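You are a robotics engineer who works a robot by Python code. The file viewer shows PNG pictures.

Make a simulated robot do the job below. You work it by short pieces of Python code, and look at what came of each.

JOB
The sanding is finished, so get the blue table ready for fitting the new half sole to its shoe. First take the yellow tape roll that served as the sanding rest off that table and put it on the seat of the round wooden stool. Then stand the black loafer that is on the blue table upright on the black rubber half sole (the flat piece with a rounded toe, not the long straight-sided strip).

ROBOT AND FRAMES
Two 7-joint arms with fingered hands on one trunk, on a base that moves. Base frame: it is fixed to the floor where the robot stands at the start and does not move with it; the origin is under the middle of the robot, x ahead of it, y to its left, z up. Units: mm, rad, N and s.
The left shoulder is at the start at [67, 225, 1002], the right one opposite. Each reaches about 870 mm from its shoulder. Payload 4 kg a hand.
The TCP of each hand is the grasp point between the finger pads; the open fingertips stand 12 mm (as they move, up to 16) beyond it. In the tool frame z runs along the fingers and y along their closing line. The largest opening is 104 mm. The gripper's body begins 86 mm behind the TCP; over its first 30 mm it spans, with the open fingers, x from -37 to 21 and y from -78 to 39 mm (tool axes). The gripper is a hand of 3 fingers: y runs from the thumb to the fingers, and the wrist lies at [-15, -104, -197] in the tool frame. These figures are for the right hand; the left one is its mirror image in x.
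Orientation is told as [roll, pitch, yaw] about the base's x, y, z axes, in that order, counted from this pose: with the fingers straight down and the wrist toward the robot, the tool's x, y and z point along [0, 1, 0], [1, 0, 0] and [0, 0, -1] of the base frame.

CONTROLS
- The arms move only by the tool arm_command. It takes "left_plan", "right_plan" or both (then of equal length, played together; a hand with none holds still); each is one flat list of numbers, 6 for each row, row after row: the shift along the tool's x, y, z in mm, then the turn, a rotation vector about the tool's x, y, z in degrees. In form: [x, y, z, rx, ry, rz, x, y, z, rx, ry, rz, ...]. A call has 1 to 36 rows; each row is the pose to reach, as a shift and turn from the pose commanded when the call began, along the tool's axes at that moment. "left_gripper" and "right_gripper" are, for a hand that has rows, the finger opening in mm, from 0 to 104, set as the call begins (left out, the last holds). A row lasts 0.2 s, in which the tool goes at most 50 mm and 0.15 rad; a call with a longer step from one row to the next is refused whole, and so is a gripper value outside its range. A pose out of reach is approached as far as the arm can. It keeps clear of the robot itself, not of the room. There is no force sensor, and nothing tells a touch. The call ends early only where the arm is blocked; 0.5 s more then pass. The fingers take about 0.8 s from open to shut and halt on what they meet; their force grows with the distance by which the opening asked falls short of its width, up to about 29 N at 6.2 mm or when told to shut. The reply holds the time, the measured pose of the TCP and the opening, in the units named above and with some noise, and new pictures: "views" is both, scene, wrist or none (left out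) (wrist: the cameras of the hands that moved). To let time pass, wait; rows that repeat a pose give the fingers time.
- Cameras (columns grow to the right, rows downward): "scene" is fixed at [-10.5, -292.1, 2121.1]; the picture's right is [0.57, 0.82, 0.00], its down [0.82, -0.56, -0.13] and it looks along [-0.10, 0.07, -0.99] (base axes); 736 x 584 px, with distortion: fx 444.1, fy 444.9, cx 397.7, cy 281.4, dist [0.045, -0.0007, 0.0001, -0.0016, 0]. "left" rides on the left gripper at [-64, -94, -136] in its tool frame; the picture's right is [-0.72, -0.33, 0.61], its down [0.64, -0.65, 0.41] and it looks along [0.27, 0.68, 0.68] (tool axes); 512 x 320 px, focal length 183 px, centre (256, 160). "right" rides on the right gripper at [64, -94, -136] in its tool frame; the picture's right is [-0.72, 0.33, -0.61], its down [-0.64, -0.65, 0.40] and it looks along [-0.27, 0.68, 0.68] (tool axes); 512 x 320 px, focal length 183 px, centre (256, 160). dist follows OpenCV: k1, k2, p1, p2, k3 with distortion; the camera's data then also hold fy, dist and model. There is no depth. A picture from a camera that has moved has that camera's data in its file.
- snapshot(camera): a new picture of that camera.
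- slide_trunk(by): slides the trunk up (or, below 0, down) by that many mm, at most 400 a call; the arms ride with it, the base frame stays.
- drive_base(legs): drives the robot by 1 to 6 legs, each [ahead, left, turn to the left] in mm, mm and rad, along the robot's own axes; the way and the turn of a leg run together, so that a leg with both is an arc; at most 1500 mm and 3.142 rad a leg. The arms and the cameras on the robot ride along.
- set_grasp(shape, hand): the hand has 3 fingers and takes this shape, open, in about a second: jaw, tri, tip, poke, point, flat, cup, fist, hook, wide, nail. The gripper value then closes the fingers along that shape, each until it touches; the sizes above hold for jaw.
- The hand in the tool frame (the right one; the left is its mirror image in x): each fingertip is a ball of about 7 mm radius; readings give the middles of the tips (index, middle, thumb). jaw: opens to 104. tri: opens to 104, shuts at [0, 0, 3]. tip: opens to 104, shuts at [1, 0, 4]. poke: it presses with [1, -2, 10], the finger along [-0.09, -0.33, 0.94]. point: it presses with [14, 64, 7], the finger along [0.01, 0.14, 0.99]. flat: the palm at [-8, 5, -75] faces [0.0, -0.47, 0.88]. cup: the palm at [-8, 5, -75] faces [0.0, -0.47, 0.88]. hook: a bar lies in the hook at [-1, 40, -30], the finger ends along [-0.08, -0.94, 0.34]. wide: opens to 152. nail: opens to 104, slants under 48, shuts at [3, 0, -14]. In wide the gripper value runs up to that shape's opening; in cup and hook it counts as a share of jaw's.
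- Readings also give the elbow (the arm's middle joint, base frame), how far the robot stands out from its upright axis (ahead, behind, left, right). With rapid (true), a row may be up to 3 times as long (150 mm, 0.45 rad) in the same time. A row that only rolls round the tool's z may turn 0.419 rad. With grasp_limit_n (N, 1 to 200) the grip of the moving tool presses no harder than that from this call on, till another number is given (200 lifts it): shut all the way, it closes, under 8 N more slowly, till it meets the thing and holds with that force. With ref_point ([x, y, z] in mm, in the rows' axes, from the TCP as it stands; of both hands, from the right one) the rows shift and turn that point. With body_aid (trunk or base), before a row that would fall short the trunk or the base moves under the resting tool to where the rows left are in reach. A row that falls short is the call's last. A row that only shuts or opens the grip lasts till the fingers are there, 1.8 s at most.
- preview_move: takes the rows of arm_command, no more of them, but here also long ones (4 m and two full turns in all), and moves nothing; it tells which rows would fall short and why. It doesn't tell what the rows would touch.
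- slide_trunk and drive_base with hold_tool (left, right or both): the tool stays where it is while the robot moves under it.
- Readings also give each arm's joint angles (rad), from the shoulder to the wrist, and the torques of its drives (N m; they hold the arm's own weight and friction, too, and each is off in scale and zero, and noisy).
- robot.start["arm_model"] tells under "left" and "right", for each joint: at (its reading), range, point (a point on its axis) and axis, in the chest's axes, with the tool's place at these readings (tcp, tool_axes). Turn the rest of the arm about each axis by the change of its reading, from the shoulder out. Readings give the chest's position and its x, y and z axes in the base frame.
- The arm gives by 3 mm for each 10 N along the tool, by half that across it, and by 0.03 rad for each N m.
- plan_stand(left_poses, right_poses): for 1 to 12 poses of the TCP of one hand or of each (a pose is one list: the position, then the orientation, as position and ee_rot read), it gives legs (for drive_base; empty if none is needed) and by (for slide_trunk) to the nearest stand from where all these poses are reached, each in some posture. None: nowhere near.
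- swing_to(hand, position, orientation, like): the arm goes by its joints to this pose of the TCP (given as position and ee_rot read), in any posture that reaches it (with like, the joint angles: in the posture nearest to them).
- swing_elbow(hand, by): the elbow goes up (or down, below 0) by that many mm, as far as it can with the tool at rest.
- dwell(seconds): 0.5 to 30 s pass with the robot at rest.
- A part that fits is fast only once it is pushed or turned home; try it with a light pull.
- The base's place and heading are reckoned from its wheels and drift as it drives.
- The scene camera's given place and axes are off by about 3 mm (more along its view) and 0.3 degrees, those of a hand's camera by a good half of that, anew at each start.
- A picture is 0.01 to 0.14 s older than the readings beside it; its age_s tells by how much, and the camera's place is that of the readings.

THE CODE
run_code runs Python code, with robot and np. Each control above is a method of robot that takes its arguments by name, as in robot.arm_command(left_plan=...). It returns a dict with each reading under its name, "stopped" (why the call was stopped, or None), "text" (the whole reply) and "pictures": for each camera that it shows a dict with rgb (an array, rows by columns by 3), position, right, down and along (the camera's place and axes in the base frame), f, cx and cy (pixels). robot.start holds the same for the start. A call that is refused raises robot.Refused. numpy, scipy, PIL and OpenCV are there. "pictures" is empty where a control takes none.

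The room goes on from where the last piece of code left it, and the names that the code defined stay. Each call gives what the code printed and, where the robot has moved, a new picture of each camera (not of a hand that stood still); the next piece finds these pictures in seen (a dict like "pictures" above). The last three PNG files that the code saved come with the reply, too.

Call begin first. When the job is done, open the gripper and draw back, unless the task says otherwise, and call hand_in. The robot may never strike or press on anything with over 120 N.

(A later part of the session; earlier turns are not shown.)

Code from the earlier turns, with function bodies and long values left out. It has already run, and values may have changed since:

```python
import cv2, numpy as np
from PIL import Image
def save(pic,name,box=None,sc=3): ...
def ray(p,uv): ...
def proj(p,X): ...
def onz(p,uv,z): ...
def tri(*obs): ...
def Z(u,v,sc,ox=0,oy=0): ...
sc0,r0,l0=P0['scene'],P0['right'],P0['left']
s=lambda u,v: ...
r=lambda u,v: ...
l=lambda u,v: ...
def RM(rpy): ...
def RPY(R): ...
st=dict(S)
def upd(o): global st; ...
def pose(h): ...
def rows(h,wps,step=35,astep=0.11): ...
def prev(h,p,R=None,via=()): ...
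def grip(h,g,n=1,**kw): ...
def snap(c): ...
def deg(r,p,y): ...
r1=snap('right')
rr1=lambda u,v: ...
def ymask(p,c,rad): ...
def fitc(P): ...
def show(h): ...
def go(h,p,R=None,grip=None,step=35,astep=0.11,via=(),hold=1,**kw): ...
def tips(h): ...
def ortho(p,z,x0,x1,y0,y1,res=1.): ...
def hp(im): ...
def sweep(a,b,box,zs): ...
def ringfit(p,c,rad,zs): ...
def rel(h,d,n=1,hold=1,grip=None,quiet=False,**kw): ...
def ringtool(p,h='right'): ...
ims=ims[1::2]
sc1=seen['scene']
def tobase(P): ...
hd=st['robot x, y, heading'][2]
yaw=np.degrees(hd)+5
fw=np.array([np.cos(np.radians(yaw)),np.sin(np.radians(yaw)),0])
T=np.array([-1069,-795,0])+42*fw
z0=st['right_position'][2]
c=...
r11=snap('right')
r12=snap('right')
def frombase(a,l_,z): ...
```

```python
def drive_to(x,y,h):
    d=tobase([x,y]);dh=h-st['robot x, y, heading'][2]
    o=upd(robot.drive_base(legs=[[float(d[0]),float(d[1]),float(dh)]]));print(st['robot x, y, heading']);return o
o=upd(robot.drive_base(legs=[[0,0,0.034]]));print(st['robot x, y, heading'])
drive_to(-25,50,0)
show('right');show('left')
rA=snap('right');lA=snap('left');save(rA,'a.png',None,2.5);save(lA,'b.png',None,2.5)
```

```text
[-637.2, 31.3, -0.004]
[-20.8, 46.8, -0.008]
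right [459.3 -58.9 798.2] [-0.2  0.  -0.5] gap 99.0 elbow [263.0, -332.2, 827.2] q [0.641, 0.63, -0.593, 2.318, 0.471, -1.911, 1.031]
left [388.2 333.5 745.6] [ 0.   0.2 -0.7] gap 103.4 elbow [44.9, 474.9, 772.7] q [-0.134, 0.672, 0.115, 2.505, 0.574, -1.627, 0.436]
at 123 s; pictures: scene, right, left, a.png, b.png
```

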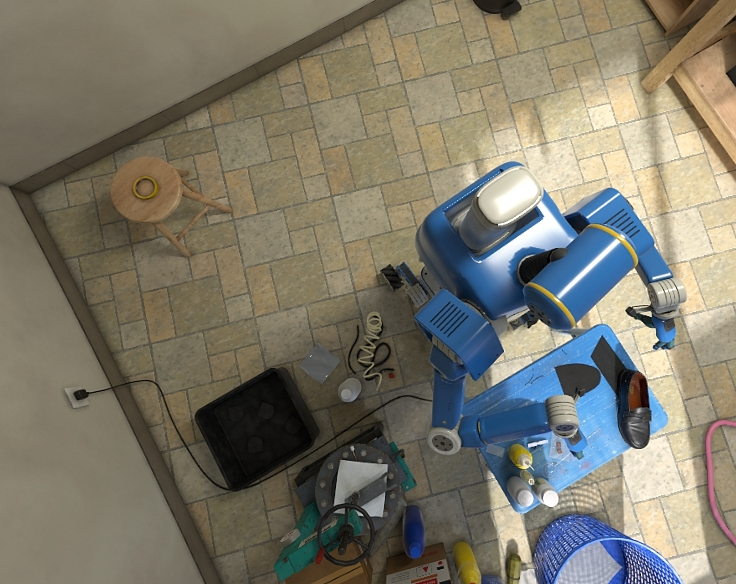

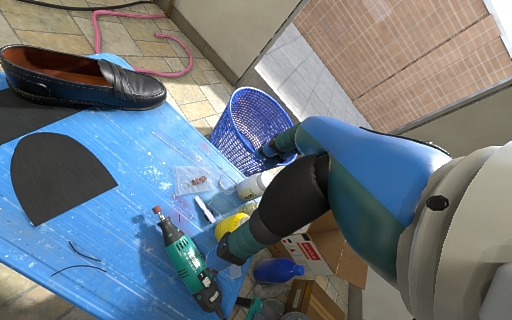

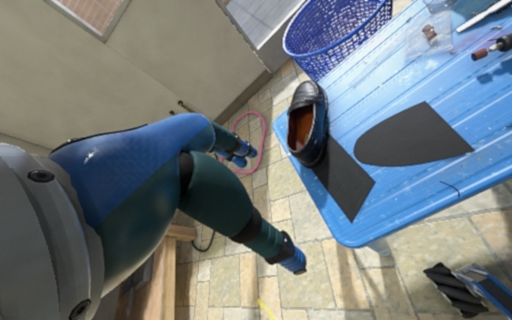

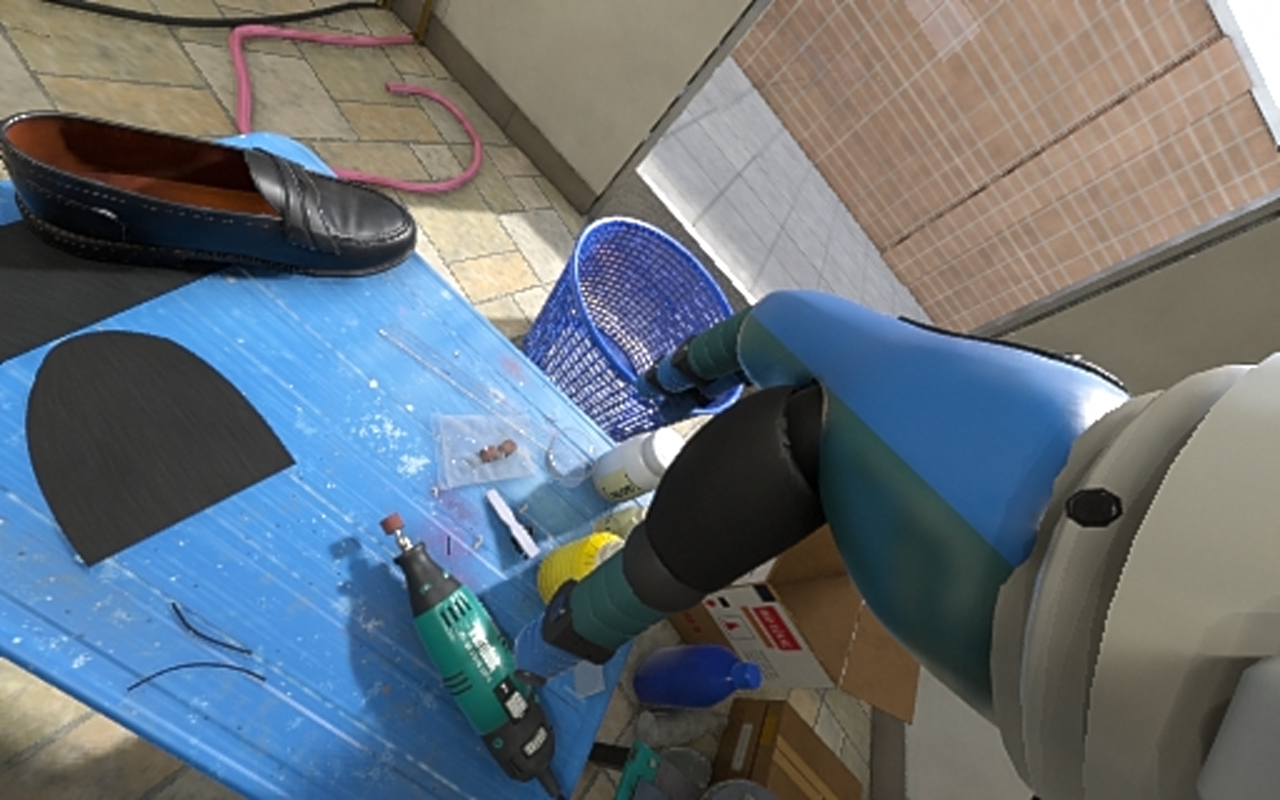

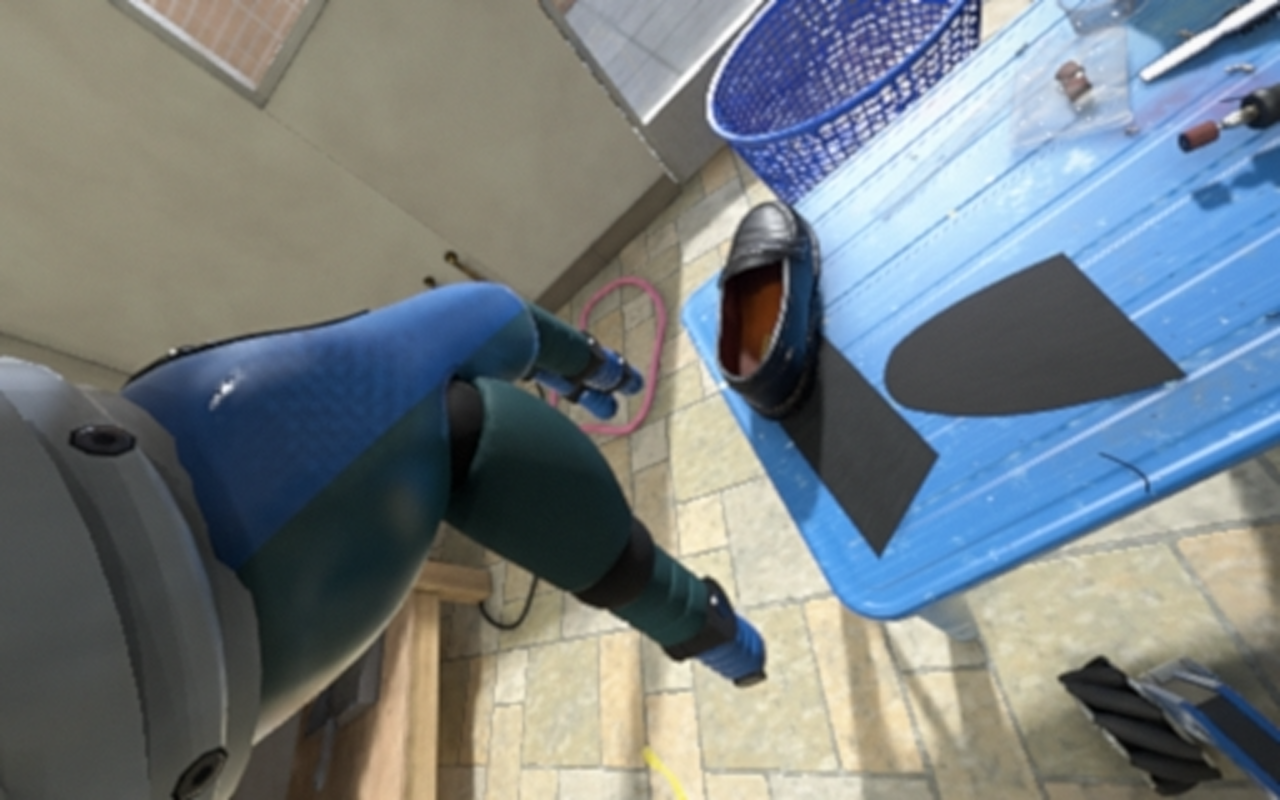

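```python
for nm,p,a,b in (('r1',r1,(405,407),(184,518)),('rA',rA,(294,462),(90,566)),('lA',lA,(1062,253),(1184,375)),('l0',l0,(1003,305),(1115,443))):
    print(nm,onz(p,Z(*a,2.5),504),onz(p,Z(*b,2.5),504))
o=upd(robot.drive_base(legs=[[0,40,0],[0,0,0.357]]));print(st['robot x, y, heading'])
drive_to(10,90,0.35)
show('right');show('left')
prev('right',[625,245,535],deg(0,0,65),via=[([625,245,720],deg(0,0,65))])
prev('right',[450,100,535],deg(0,0,165),via=[([625,245,650],deg(0,0,65)),([450,100,650],deg(0,0,165))])
rB=snap('right');lB=snap('left');save(rB,'a.png',None,2.5);save(lB,'b.png',None,2.5)
```

```text
r1 [496.3  88.  504. ] [387.1 121.1 504. ]
rA [491.8  71.3 504. ] [382.3 104.4 504. ]
lA [492.1  65.  504. ] [381.8 100.3 504. ]
l0 [497.7  83.1 504. ] [387.4 116.6 504. ]
[-16.8, 87.2, 0.342]
[9.2, 90.2, 0.342]
right [492.8 159.2 799.5] [-0.1 -0.2 19.9] gap 99.0 elbow [405.7, -163.6, 829.8] q [0.641, 0.63, -0.593, 2.318, 0.471, -1.913, 1.031]
left [288.7 503.2 746.5] [ 0.   0.1 20. ] gap 103.4 elbow [-83.4, 510.8, 770.3] q [-0.134, 0.672, 0.115, 2.505, 0.574, -1.627, 0.436]
every row is in reach
right fingertips at the last pose, as now bent (base frame): [[644.0, 302.0, 530.0], [659.0, 295.0, 529.0], [600.0, 192.0, 531.0]]
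every row is in reach
right fingertips at the last pose, as now bent (base frame): [[391.0, 110.0, 530.0], [395.0, 126.0, 529.0], [507.0, 85.0, 531.0]]
at 127 s; pictures: scene, right, left, a.png, b.png
```

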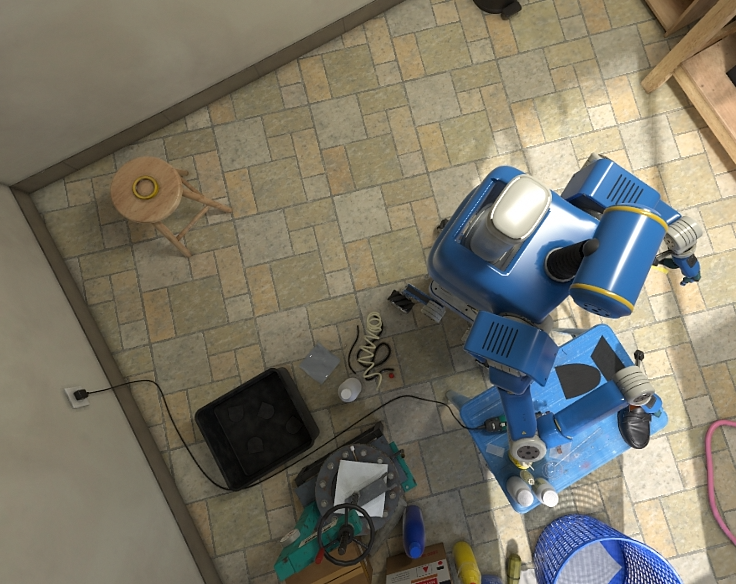

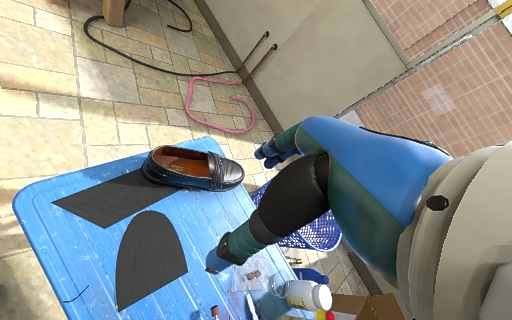

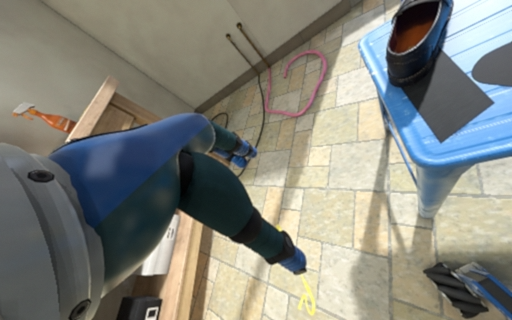

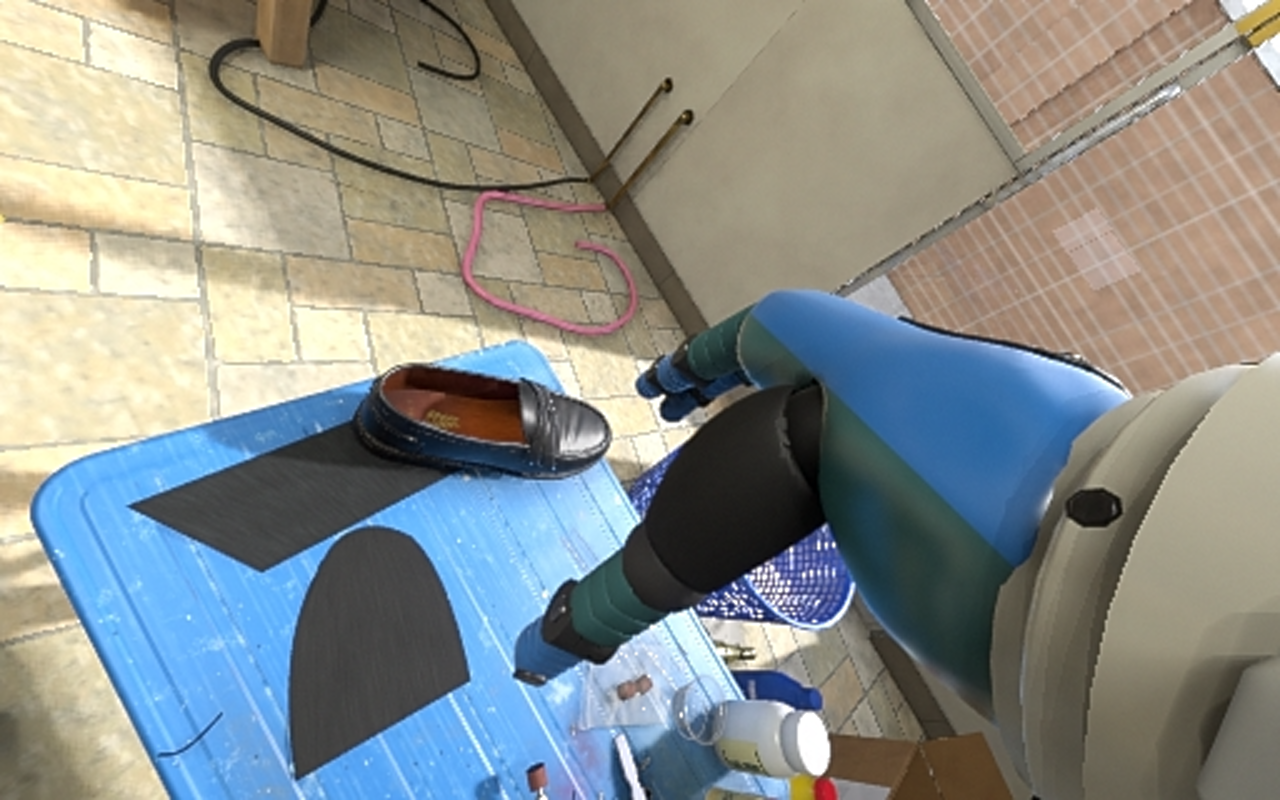

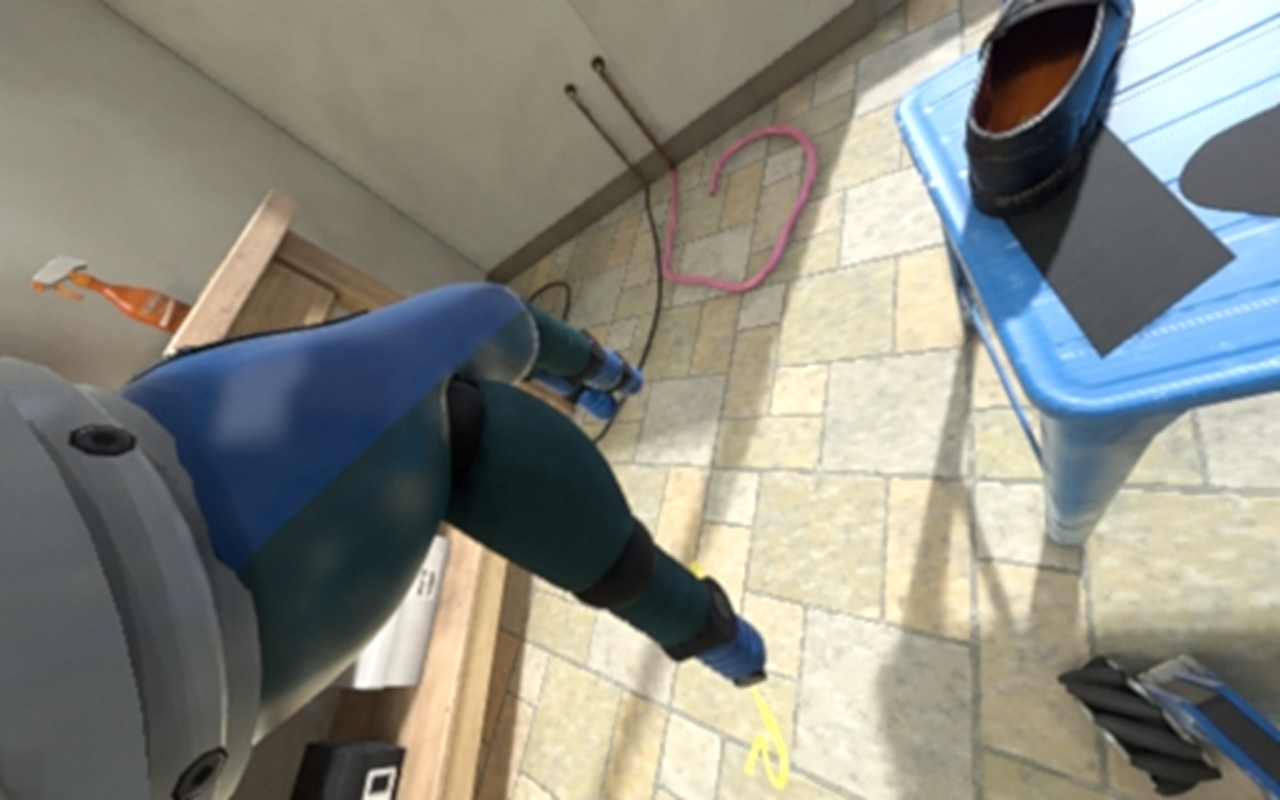

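```python
o=go('right',[600,120,700],deg(0,0,35));rC=snap('right')
o=go('right',[625,230,700],deg(0,0,65));rD=snap('right')
o=go('right',[640,290,700],deg(0,0,90));rE=snap('right')
save(rC,'a.png',(0,0,340,320),3.5);save(rD,'b.png',(0,0,340,320),3.5);save(rE,'c.png',(0,0,340,320),3.5)
```

```text
right [597.6 120.8 696.5] [-0.2  0.1 35. ] gap 99.0 elbow [373.7, -231.5, 830.4] q [0.475, 0.792, -0.543, 1.957, 0.621, -1.281, 0.565]
  ERR [-2.4  0.8 -3.5]
right [624.9 230.7 702.3] [ 0.4  0.1 65.1] gap 99.0 elbow [429.6, -145.7, 852.6] q [0.766, 0.625, -0.667, 1.55, 0.99, -1.124, -0.04]
right [642.1 289.2 700.3] [-0.1 -0.2 90. ] gap 99.0 elbow [449.1, -64.8, 881.2] q [0.963, 0.447, -0.693, 1.117, 1.307, -1.157, -0.682]
at 133 s; pictures: scene, right, a.png, b.png, c.png
```

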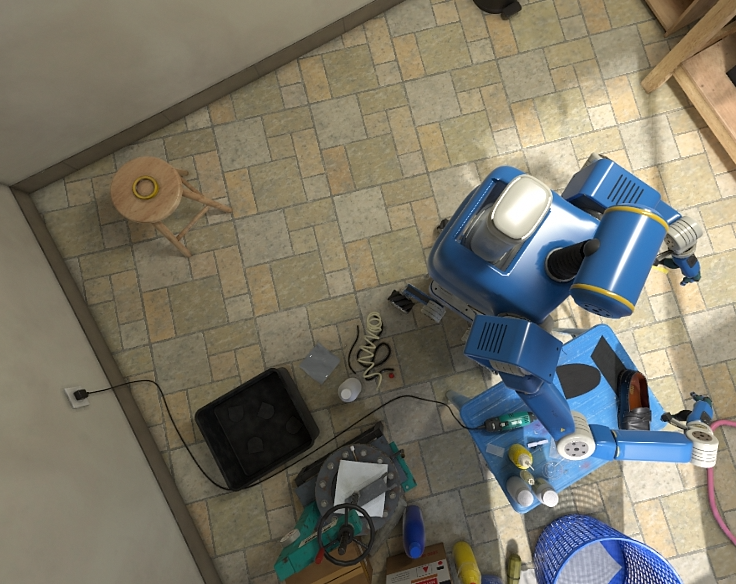

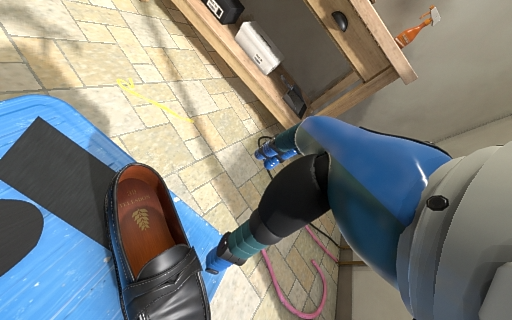

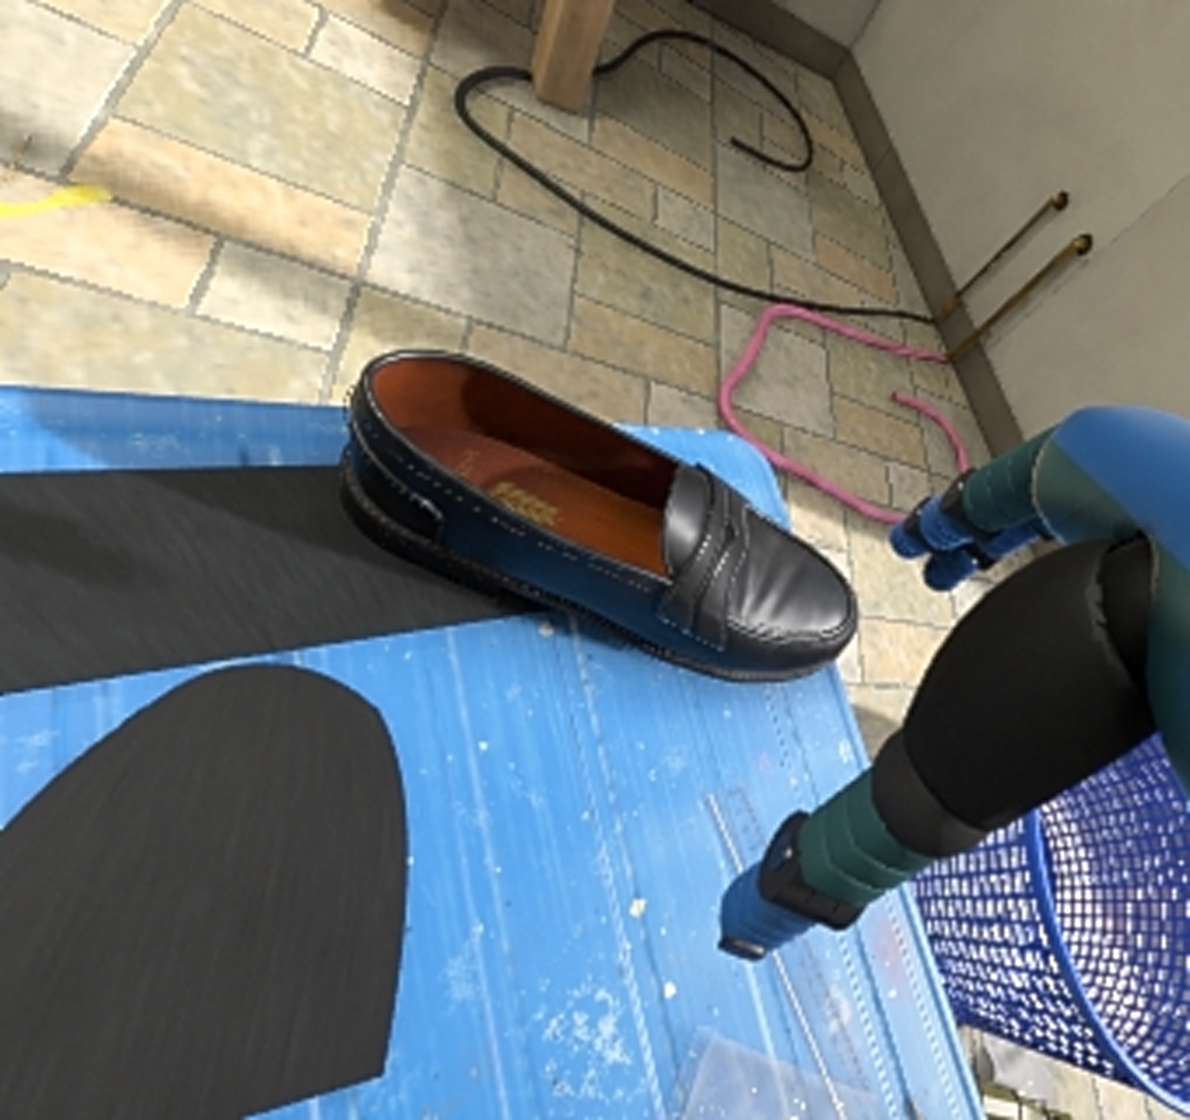

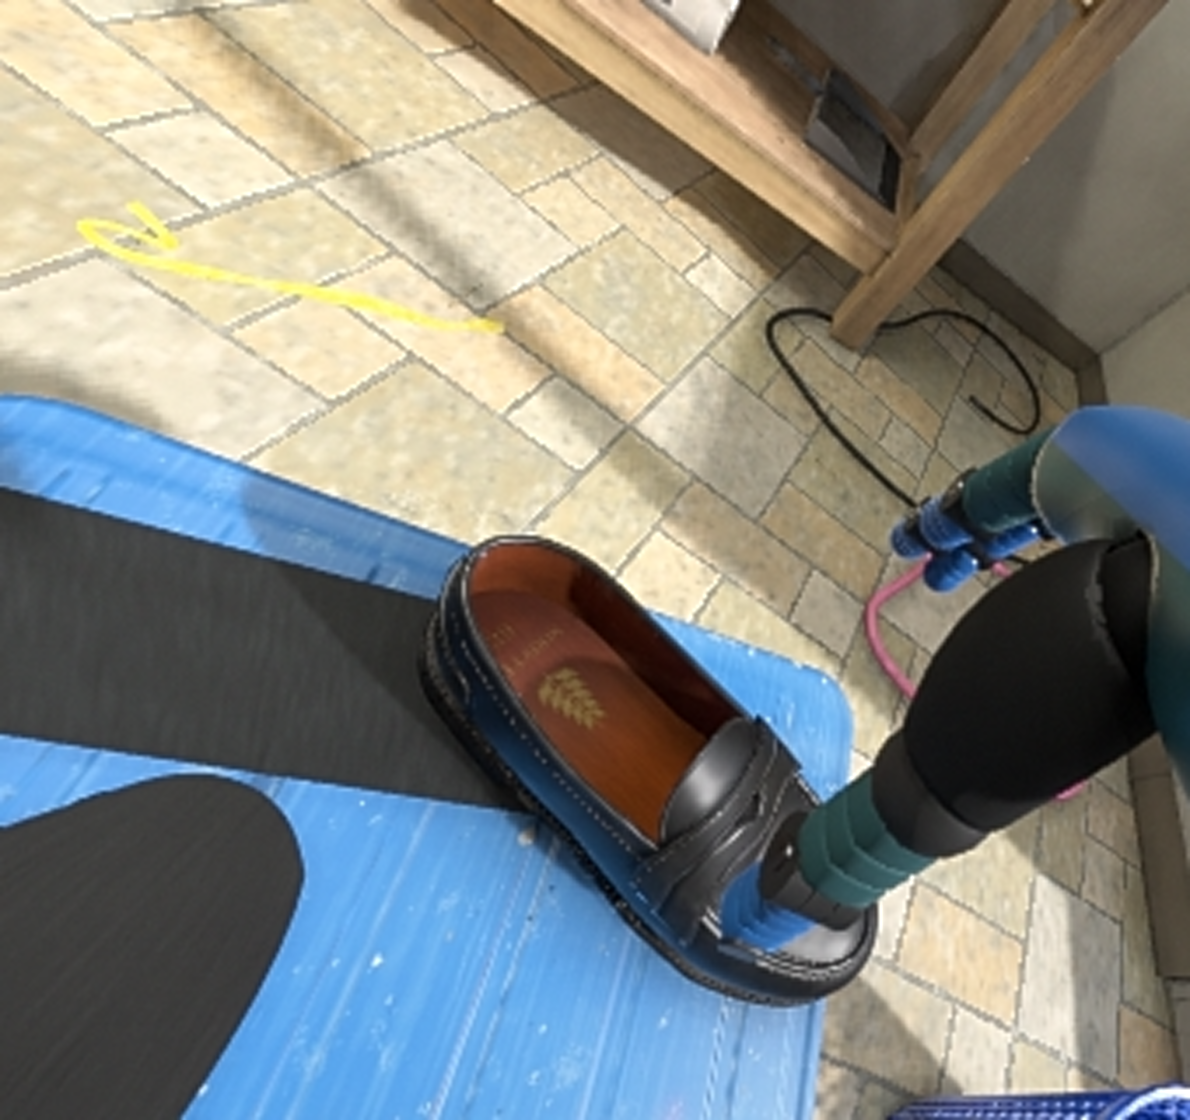

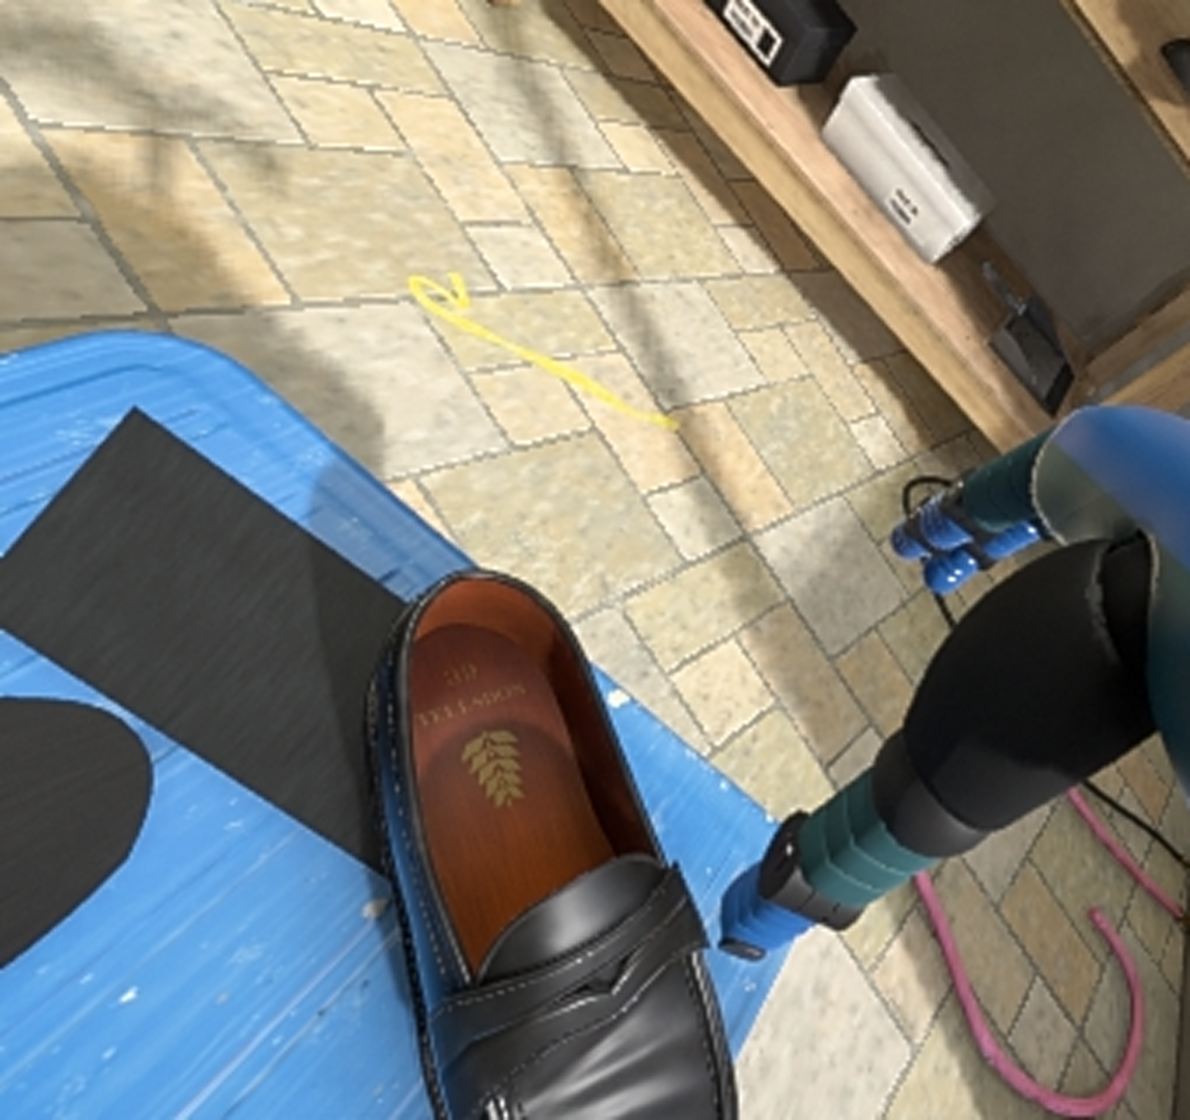

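```python
C=lambda u,v:(rC,Z(u,v,3.5));D=lambda u,v:(rD,Z(u,v,3.5));E=lambda u,v:(rE,Z(u,v,3.5))
print('tongue near',tri(C(670,578),D(658,842),E(477,980)))
print('strap far',tri(C(697,464),D(758,717),E(675,863)))
print('leaf',tri(C(527,503),D(572,697),E(494,768)))
print('speck',tri(C(547,628),D(526,838),E(374,908)))
print('strap near low',tri(C(658,615),D(636,893),E(432,1075)))
rimC=[(365,385),(378,362),(410,353),(470,363),(560,398),(640,440),(680,463),(372,410),(420,455),(500,503),(580,543),(660,577)]
rimD=[(465,570),(480,546),(520,539),(570,555),(640,610),(700,670),(745,715),(467,610),(500,680),(560,755),(610,810),(652,845)]
rimE=[(408,630),(430,592),(475,572),(530,588),(575,640),(620,750),(660,860),(403,700),(412,780),(432,870),(455,945),(472,985)]
import matplotlib;matplotlib.use('Agg');import matplotlib.pyplot as plt
fig,ax=plt.subplots(2,2,figsize=(14,10))
for a,z in zip(ax.ravel(),(555,562,569,576)):
    for f,pts,c in ((C,rimC,'r'),(D,rimD,'g'),(E,rimE,'b')):
        P=np.array([onz(*f(*q),z) for q in pts]);P=P[list(range(6,-1,-1))+list(range(7,12))];a.plot(P[:,0],P[:,1],c+'.-')
    a.set_title(z);a.set_aspect(1);a.grid()
plt.savefig('a.png',dpi=80);plt.close()
box=(340,800,-100,360)
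ims=[ortho(p,504,*box) for p in (rB,rC,rD,rE)]
Image.fromarray(np.vstack([np.hstack(ims[:2]),np.hstack(ims[2:])])).resize((1380,1380)).save('b.png')
```

```text
tongue near (array([619.3, 204.1, 570.3]), [1.1, 1.3, 0.7])
strap far (array([655.9, 260.5, 569. ]), [0.6, 1.4, 0.9])
leaf (array([582.2, 261.9, 541.4]), [1.3, 1.7, 0.8])
speck (array([583.2, 210.2, 511.2]), [0.8, 1.7, 1.3])
strap near low (array([620. , 186.9, 557.3]), [6.6, 2.6, 8.6])
Traceback (most recent call last):
  File "code27", line 11, in <module>
    import matplotlib;matplotlib.use('Agg');import matplotlib.pyplot as plt
    ^^^^^^^^^^^^^^^^^
ModuleNotFoundError: No module named 'matplotlib'
at 133 s; pictures: none, as the robot has not moved
```

```python
def grid(im,box,res=1.,stepg=50):
    im=im.copy();x0,x1,y0,y1=box
    for x in range(int(np.ceil(x0/stepg)*stepg),x1,stepg):
        v=int((x1-x)/res);cv2.line(im,(0,v),(im.shape[1],v),(255,255,0),1);cv2.putText(im,str(x),(2,v-2),0,.4,(255,0,0),1)
    for y in range(int(np.ceil(y0/stepg)*stepg),y1,stepg):
        u=int((y1-y)/res);cv2.line(im,(u,0),(u,im.shape[0]),(255,255,0),1);cv2.putText(im,str(y),(u+2,12),0,.4,(255,0,0),1)
    return im
box=(340,800,-60,360);res=.7
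ims=[grid(ortho(p,504,*box,res),box,res) for p in (rB,rC,rD,rE)]
Image.fromarray(np.vstack([np.hstack(ims[:2]),np.hstack(ims[2:])])).save('a.png')
box=(460,800,100,360);res=.55
ims=[grid(ortho(p,567,*box,res),box,res) for p in (rB,rC,rD,rE)]
Image.fromarray(np.vstack([np.hstack(ims[:2]),np.hstack(ims[2:])])).save('b.png')
zs=np.arange(490,520,1.)
for a,b in ((rB,rC),(rC,rD),(rD,rE),(rB,rD),(rC,rE)):
    print(sweep(a,b,(510,590,130,200),zs))
```

```text
(np.float64(495.0), np.float64(0.83))
(np.float64(519.0), np.float64(0.89))
(np.float64(500.0), np.float64(0.32))
(np.float64(505.0), np.float64(0.75))
(np.float64(511.0), np.float64(0.25))
at 133 s; pictures: a.png, b.png
```

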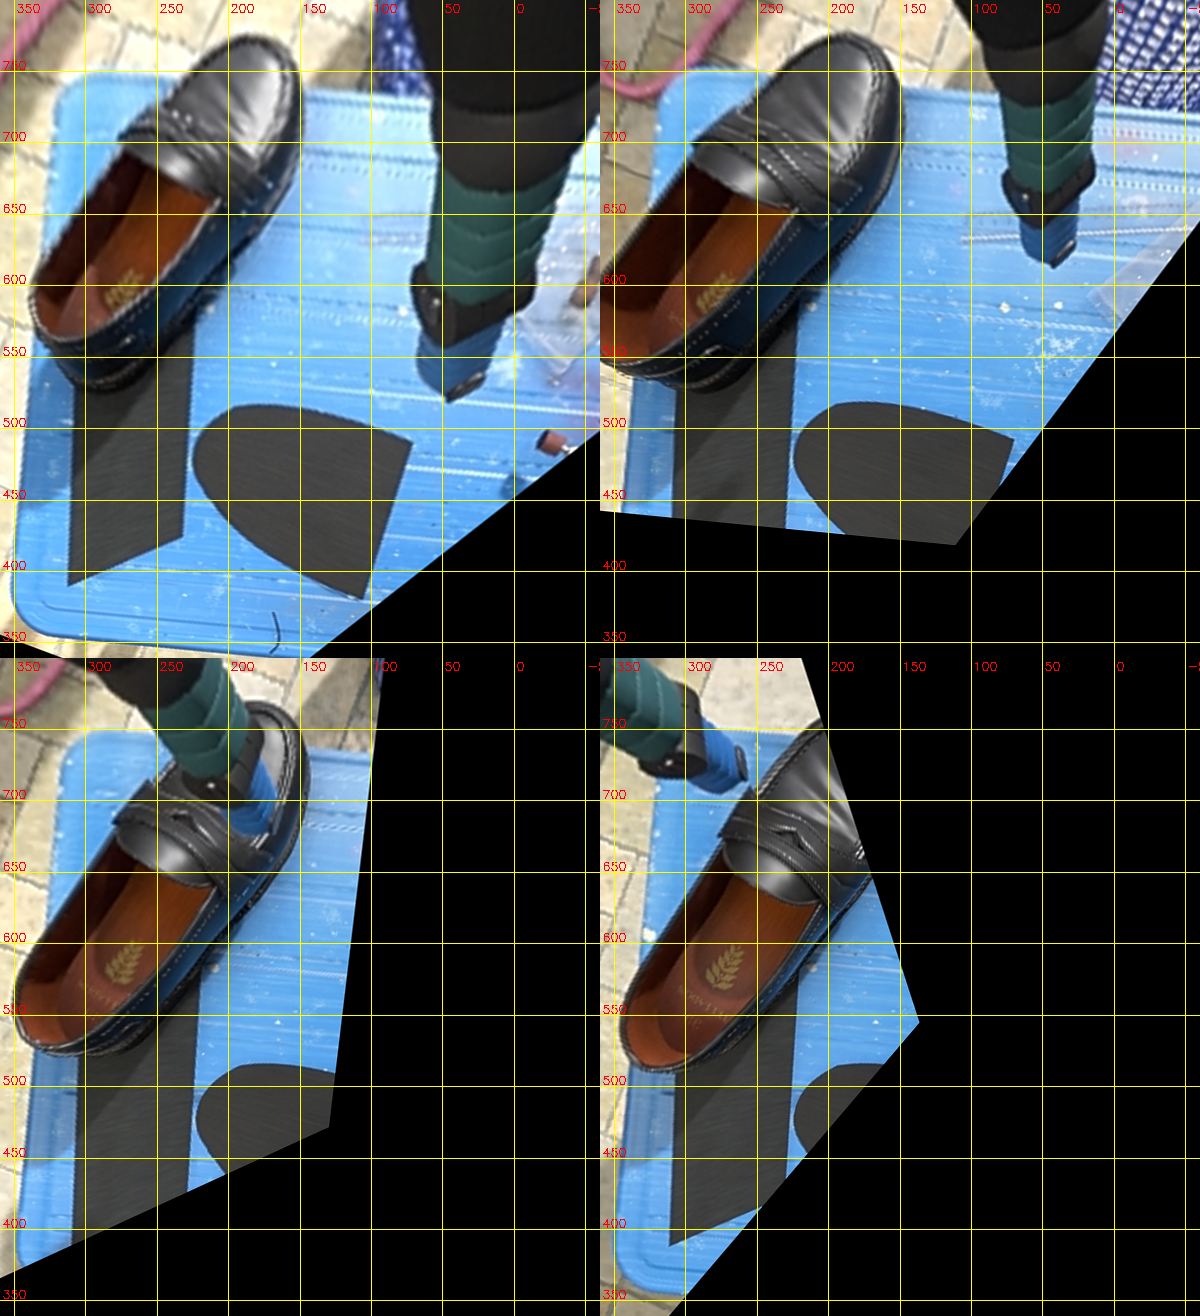

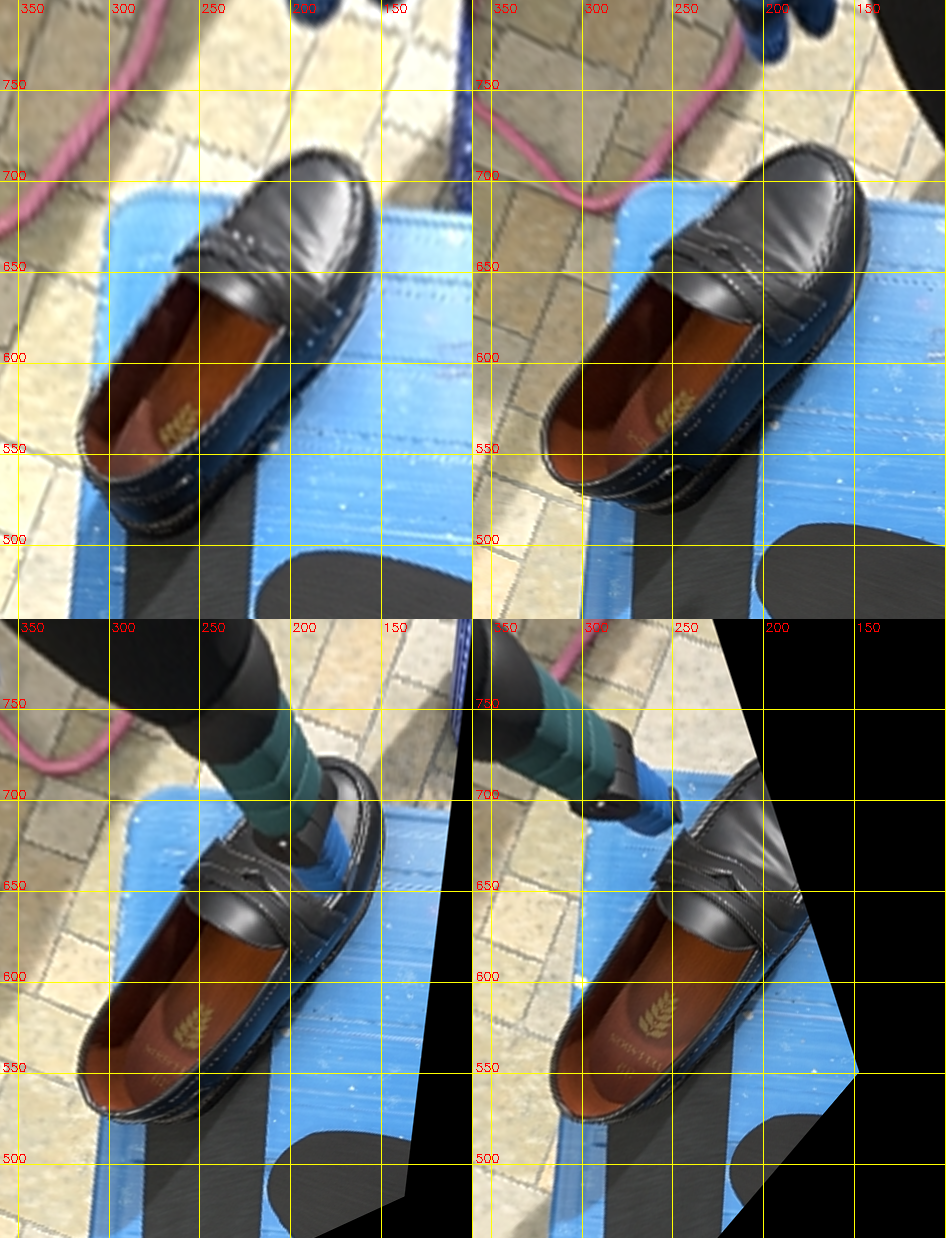

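```python
o=go('right',[621,242,690],deg(0,0,56),grip=104)
o=go('right',[621,242,600],deg(0,0,56),step=20)
rF=snap('right');lF=snap('left')
print(tips('right'))
save(rF,'a.png',(0,0,340,320),3.5)
box=(460,800,100,360);res=.4
im=grid(ortho(rF,567,*box,res),box,res)
for t in tips('right'): cv2.circle(im,(int((box[3]-t[1])/res),int((box[1]-t[0])/res)),int(7/res),(0,255,0),2)
Image.fromarray(im).save('b.png');save(lF,'c.png',(256,0,512,160),5)
```

```text
right [620.5 240.5 690.6] [-0.1  0.1 56. ] gap 99.0 elbow [427.0, -135.6, 842.7] q [0.756, 0.599, -0.71, 1.587, 0.82, -1.126, 0.202]
right [622.4 243.6 597.8] [-0.1  0.2 56.1] gap 99.0 elbow [404.9, -124.7, 818.9] q [0.679, 0.513, -0.77, 1.398, 0.757, -0.934, 0.12]
  ERR [ 1.4  1.6 -2.2]
[[651.  295.4 594.8]
 [664.  286.5 594.2]
 [589.1 194.3 596.2]]
at 136 s; pictures: scene, right, a.png, b.png, c.png
```

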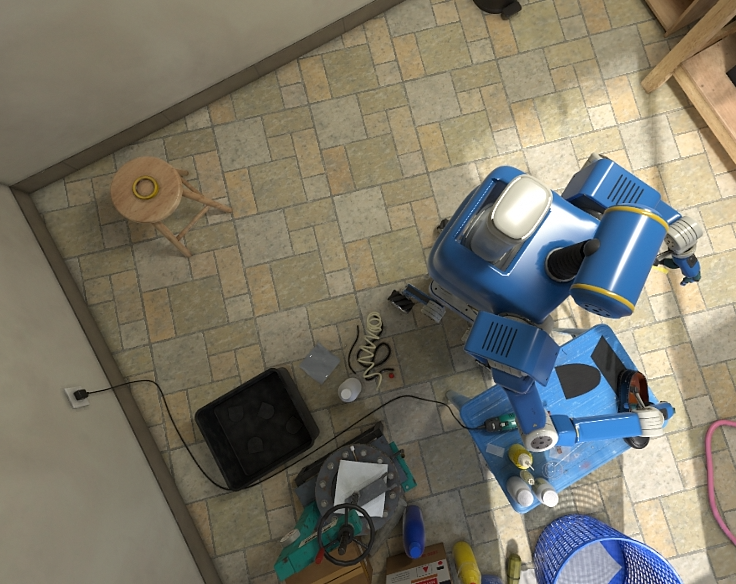

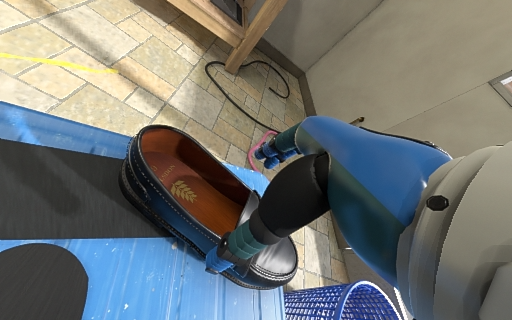

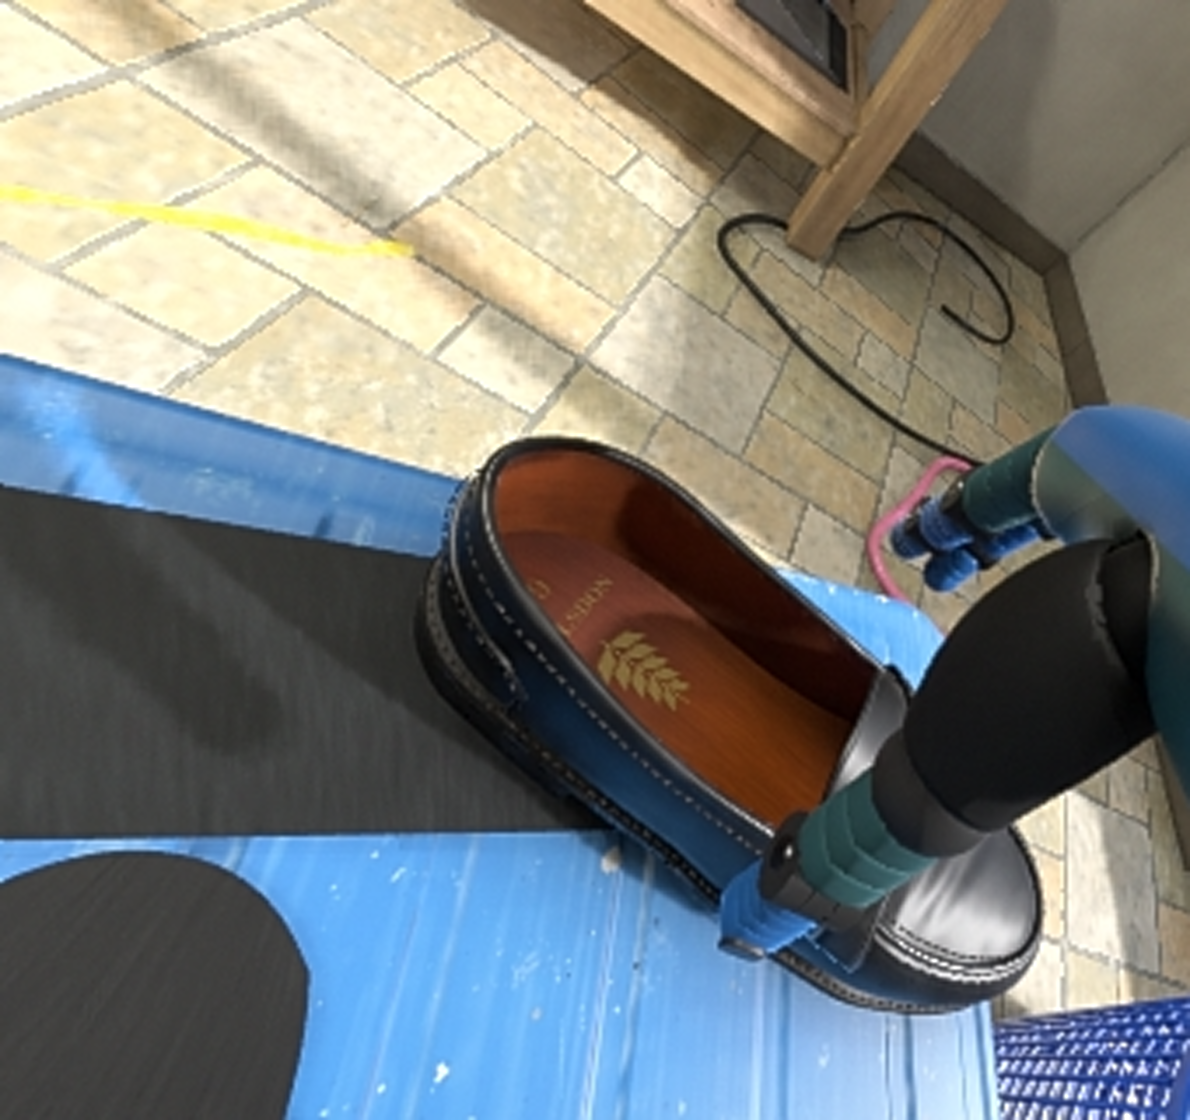

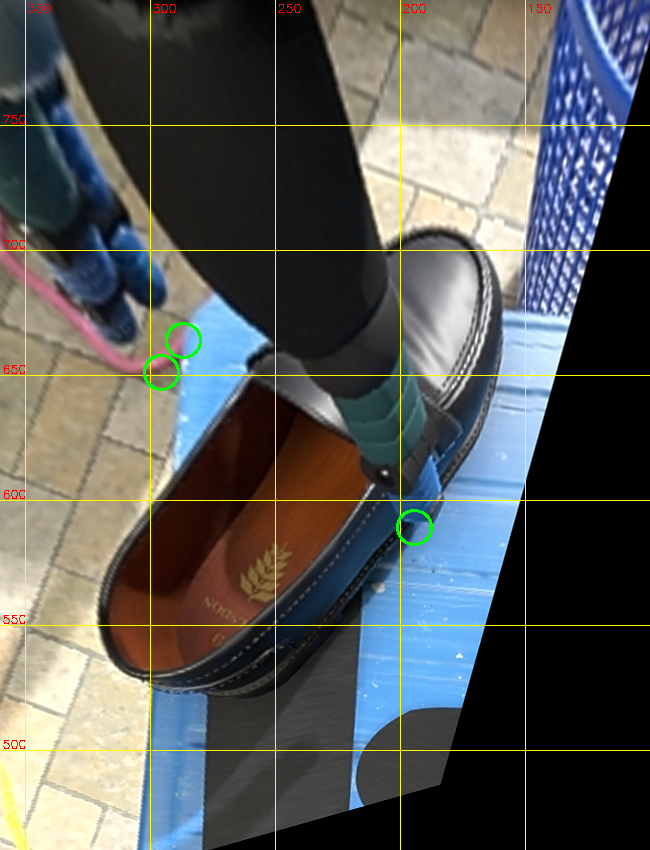

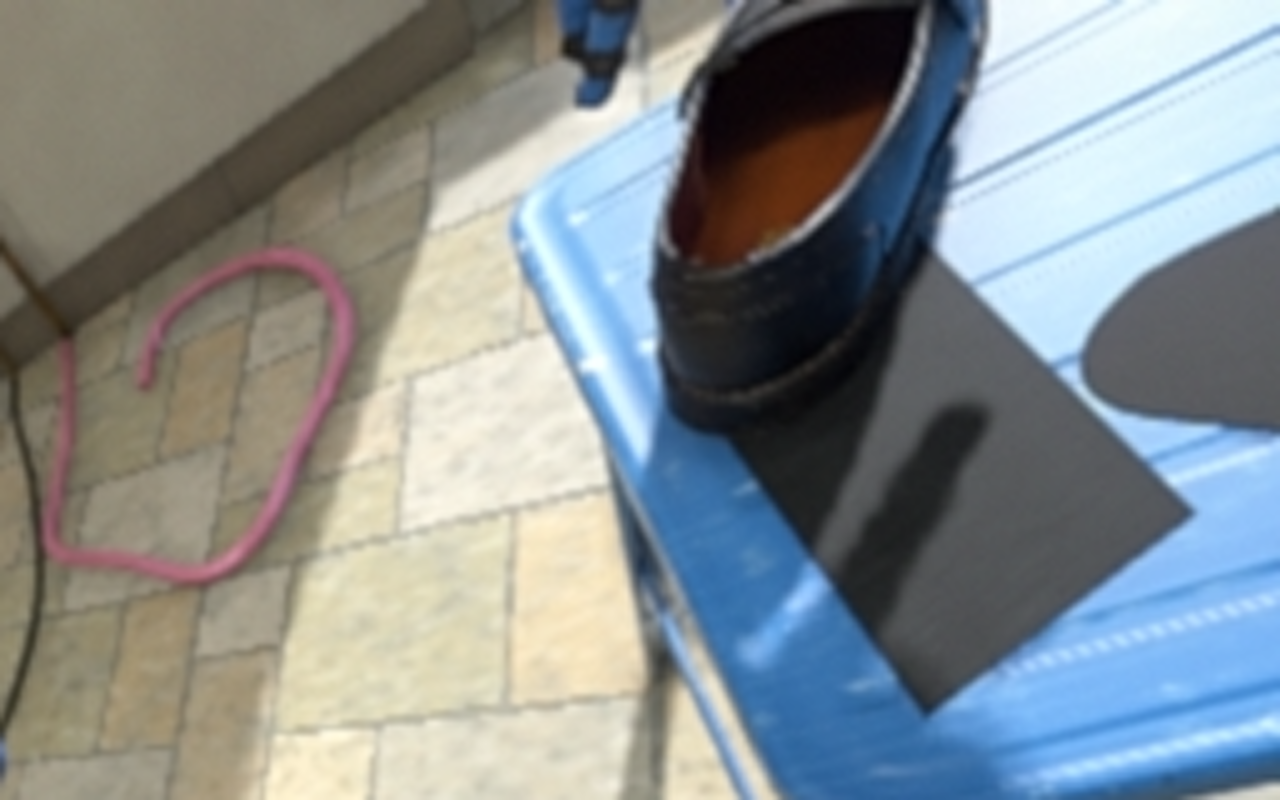

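```python
rel('right',[-2,-3,-36],3)
rG=snap('right');save(rG,'a.png',(0,0,340,320),3.5)
rel('right',[0,0,-22],3)
rH=snap('right');save(rH,'b.png',(0,0,340,320),3.5)
lH=snap('left');save(lH,'c.png',(256,0,512,160),5)
```

```text
[618.3, 239.6, 562.9] [-0.002, 0.004, 0.98] 99.0 [14.62, 4.37, 5.6, 5.41, -0.17, 0.65, 0.26] [[5.1, 59.0, 2.8], [-10.6, 58.8, 3.4], [0.2, -59.5, 1.8]]
[620.4, 240.0, 540.6] [-0.002, 0.004, 0.98] 99.0 [14.2, 3.08, 5.54, 5.5, -0.1, 0.6, 0.24] [[5.1, 59.0, 2.8], [-10.6, 58.8, 3.4], [0.2, -59.5, 1.8]]
at 138 s; pictures: scene, right, a.png, b.png, c.png
```

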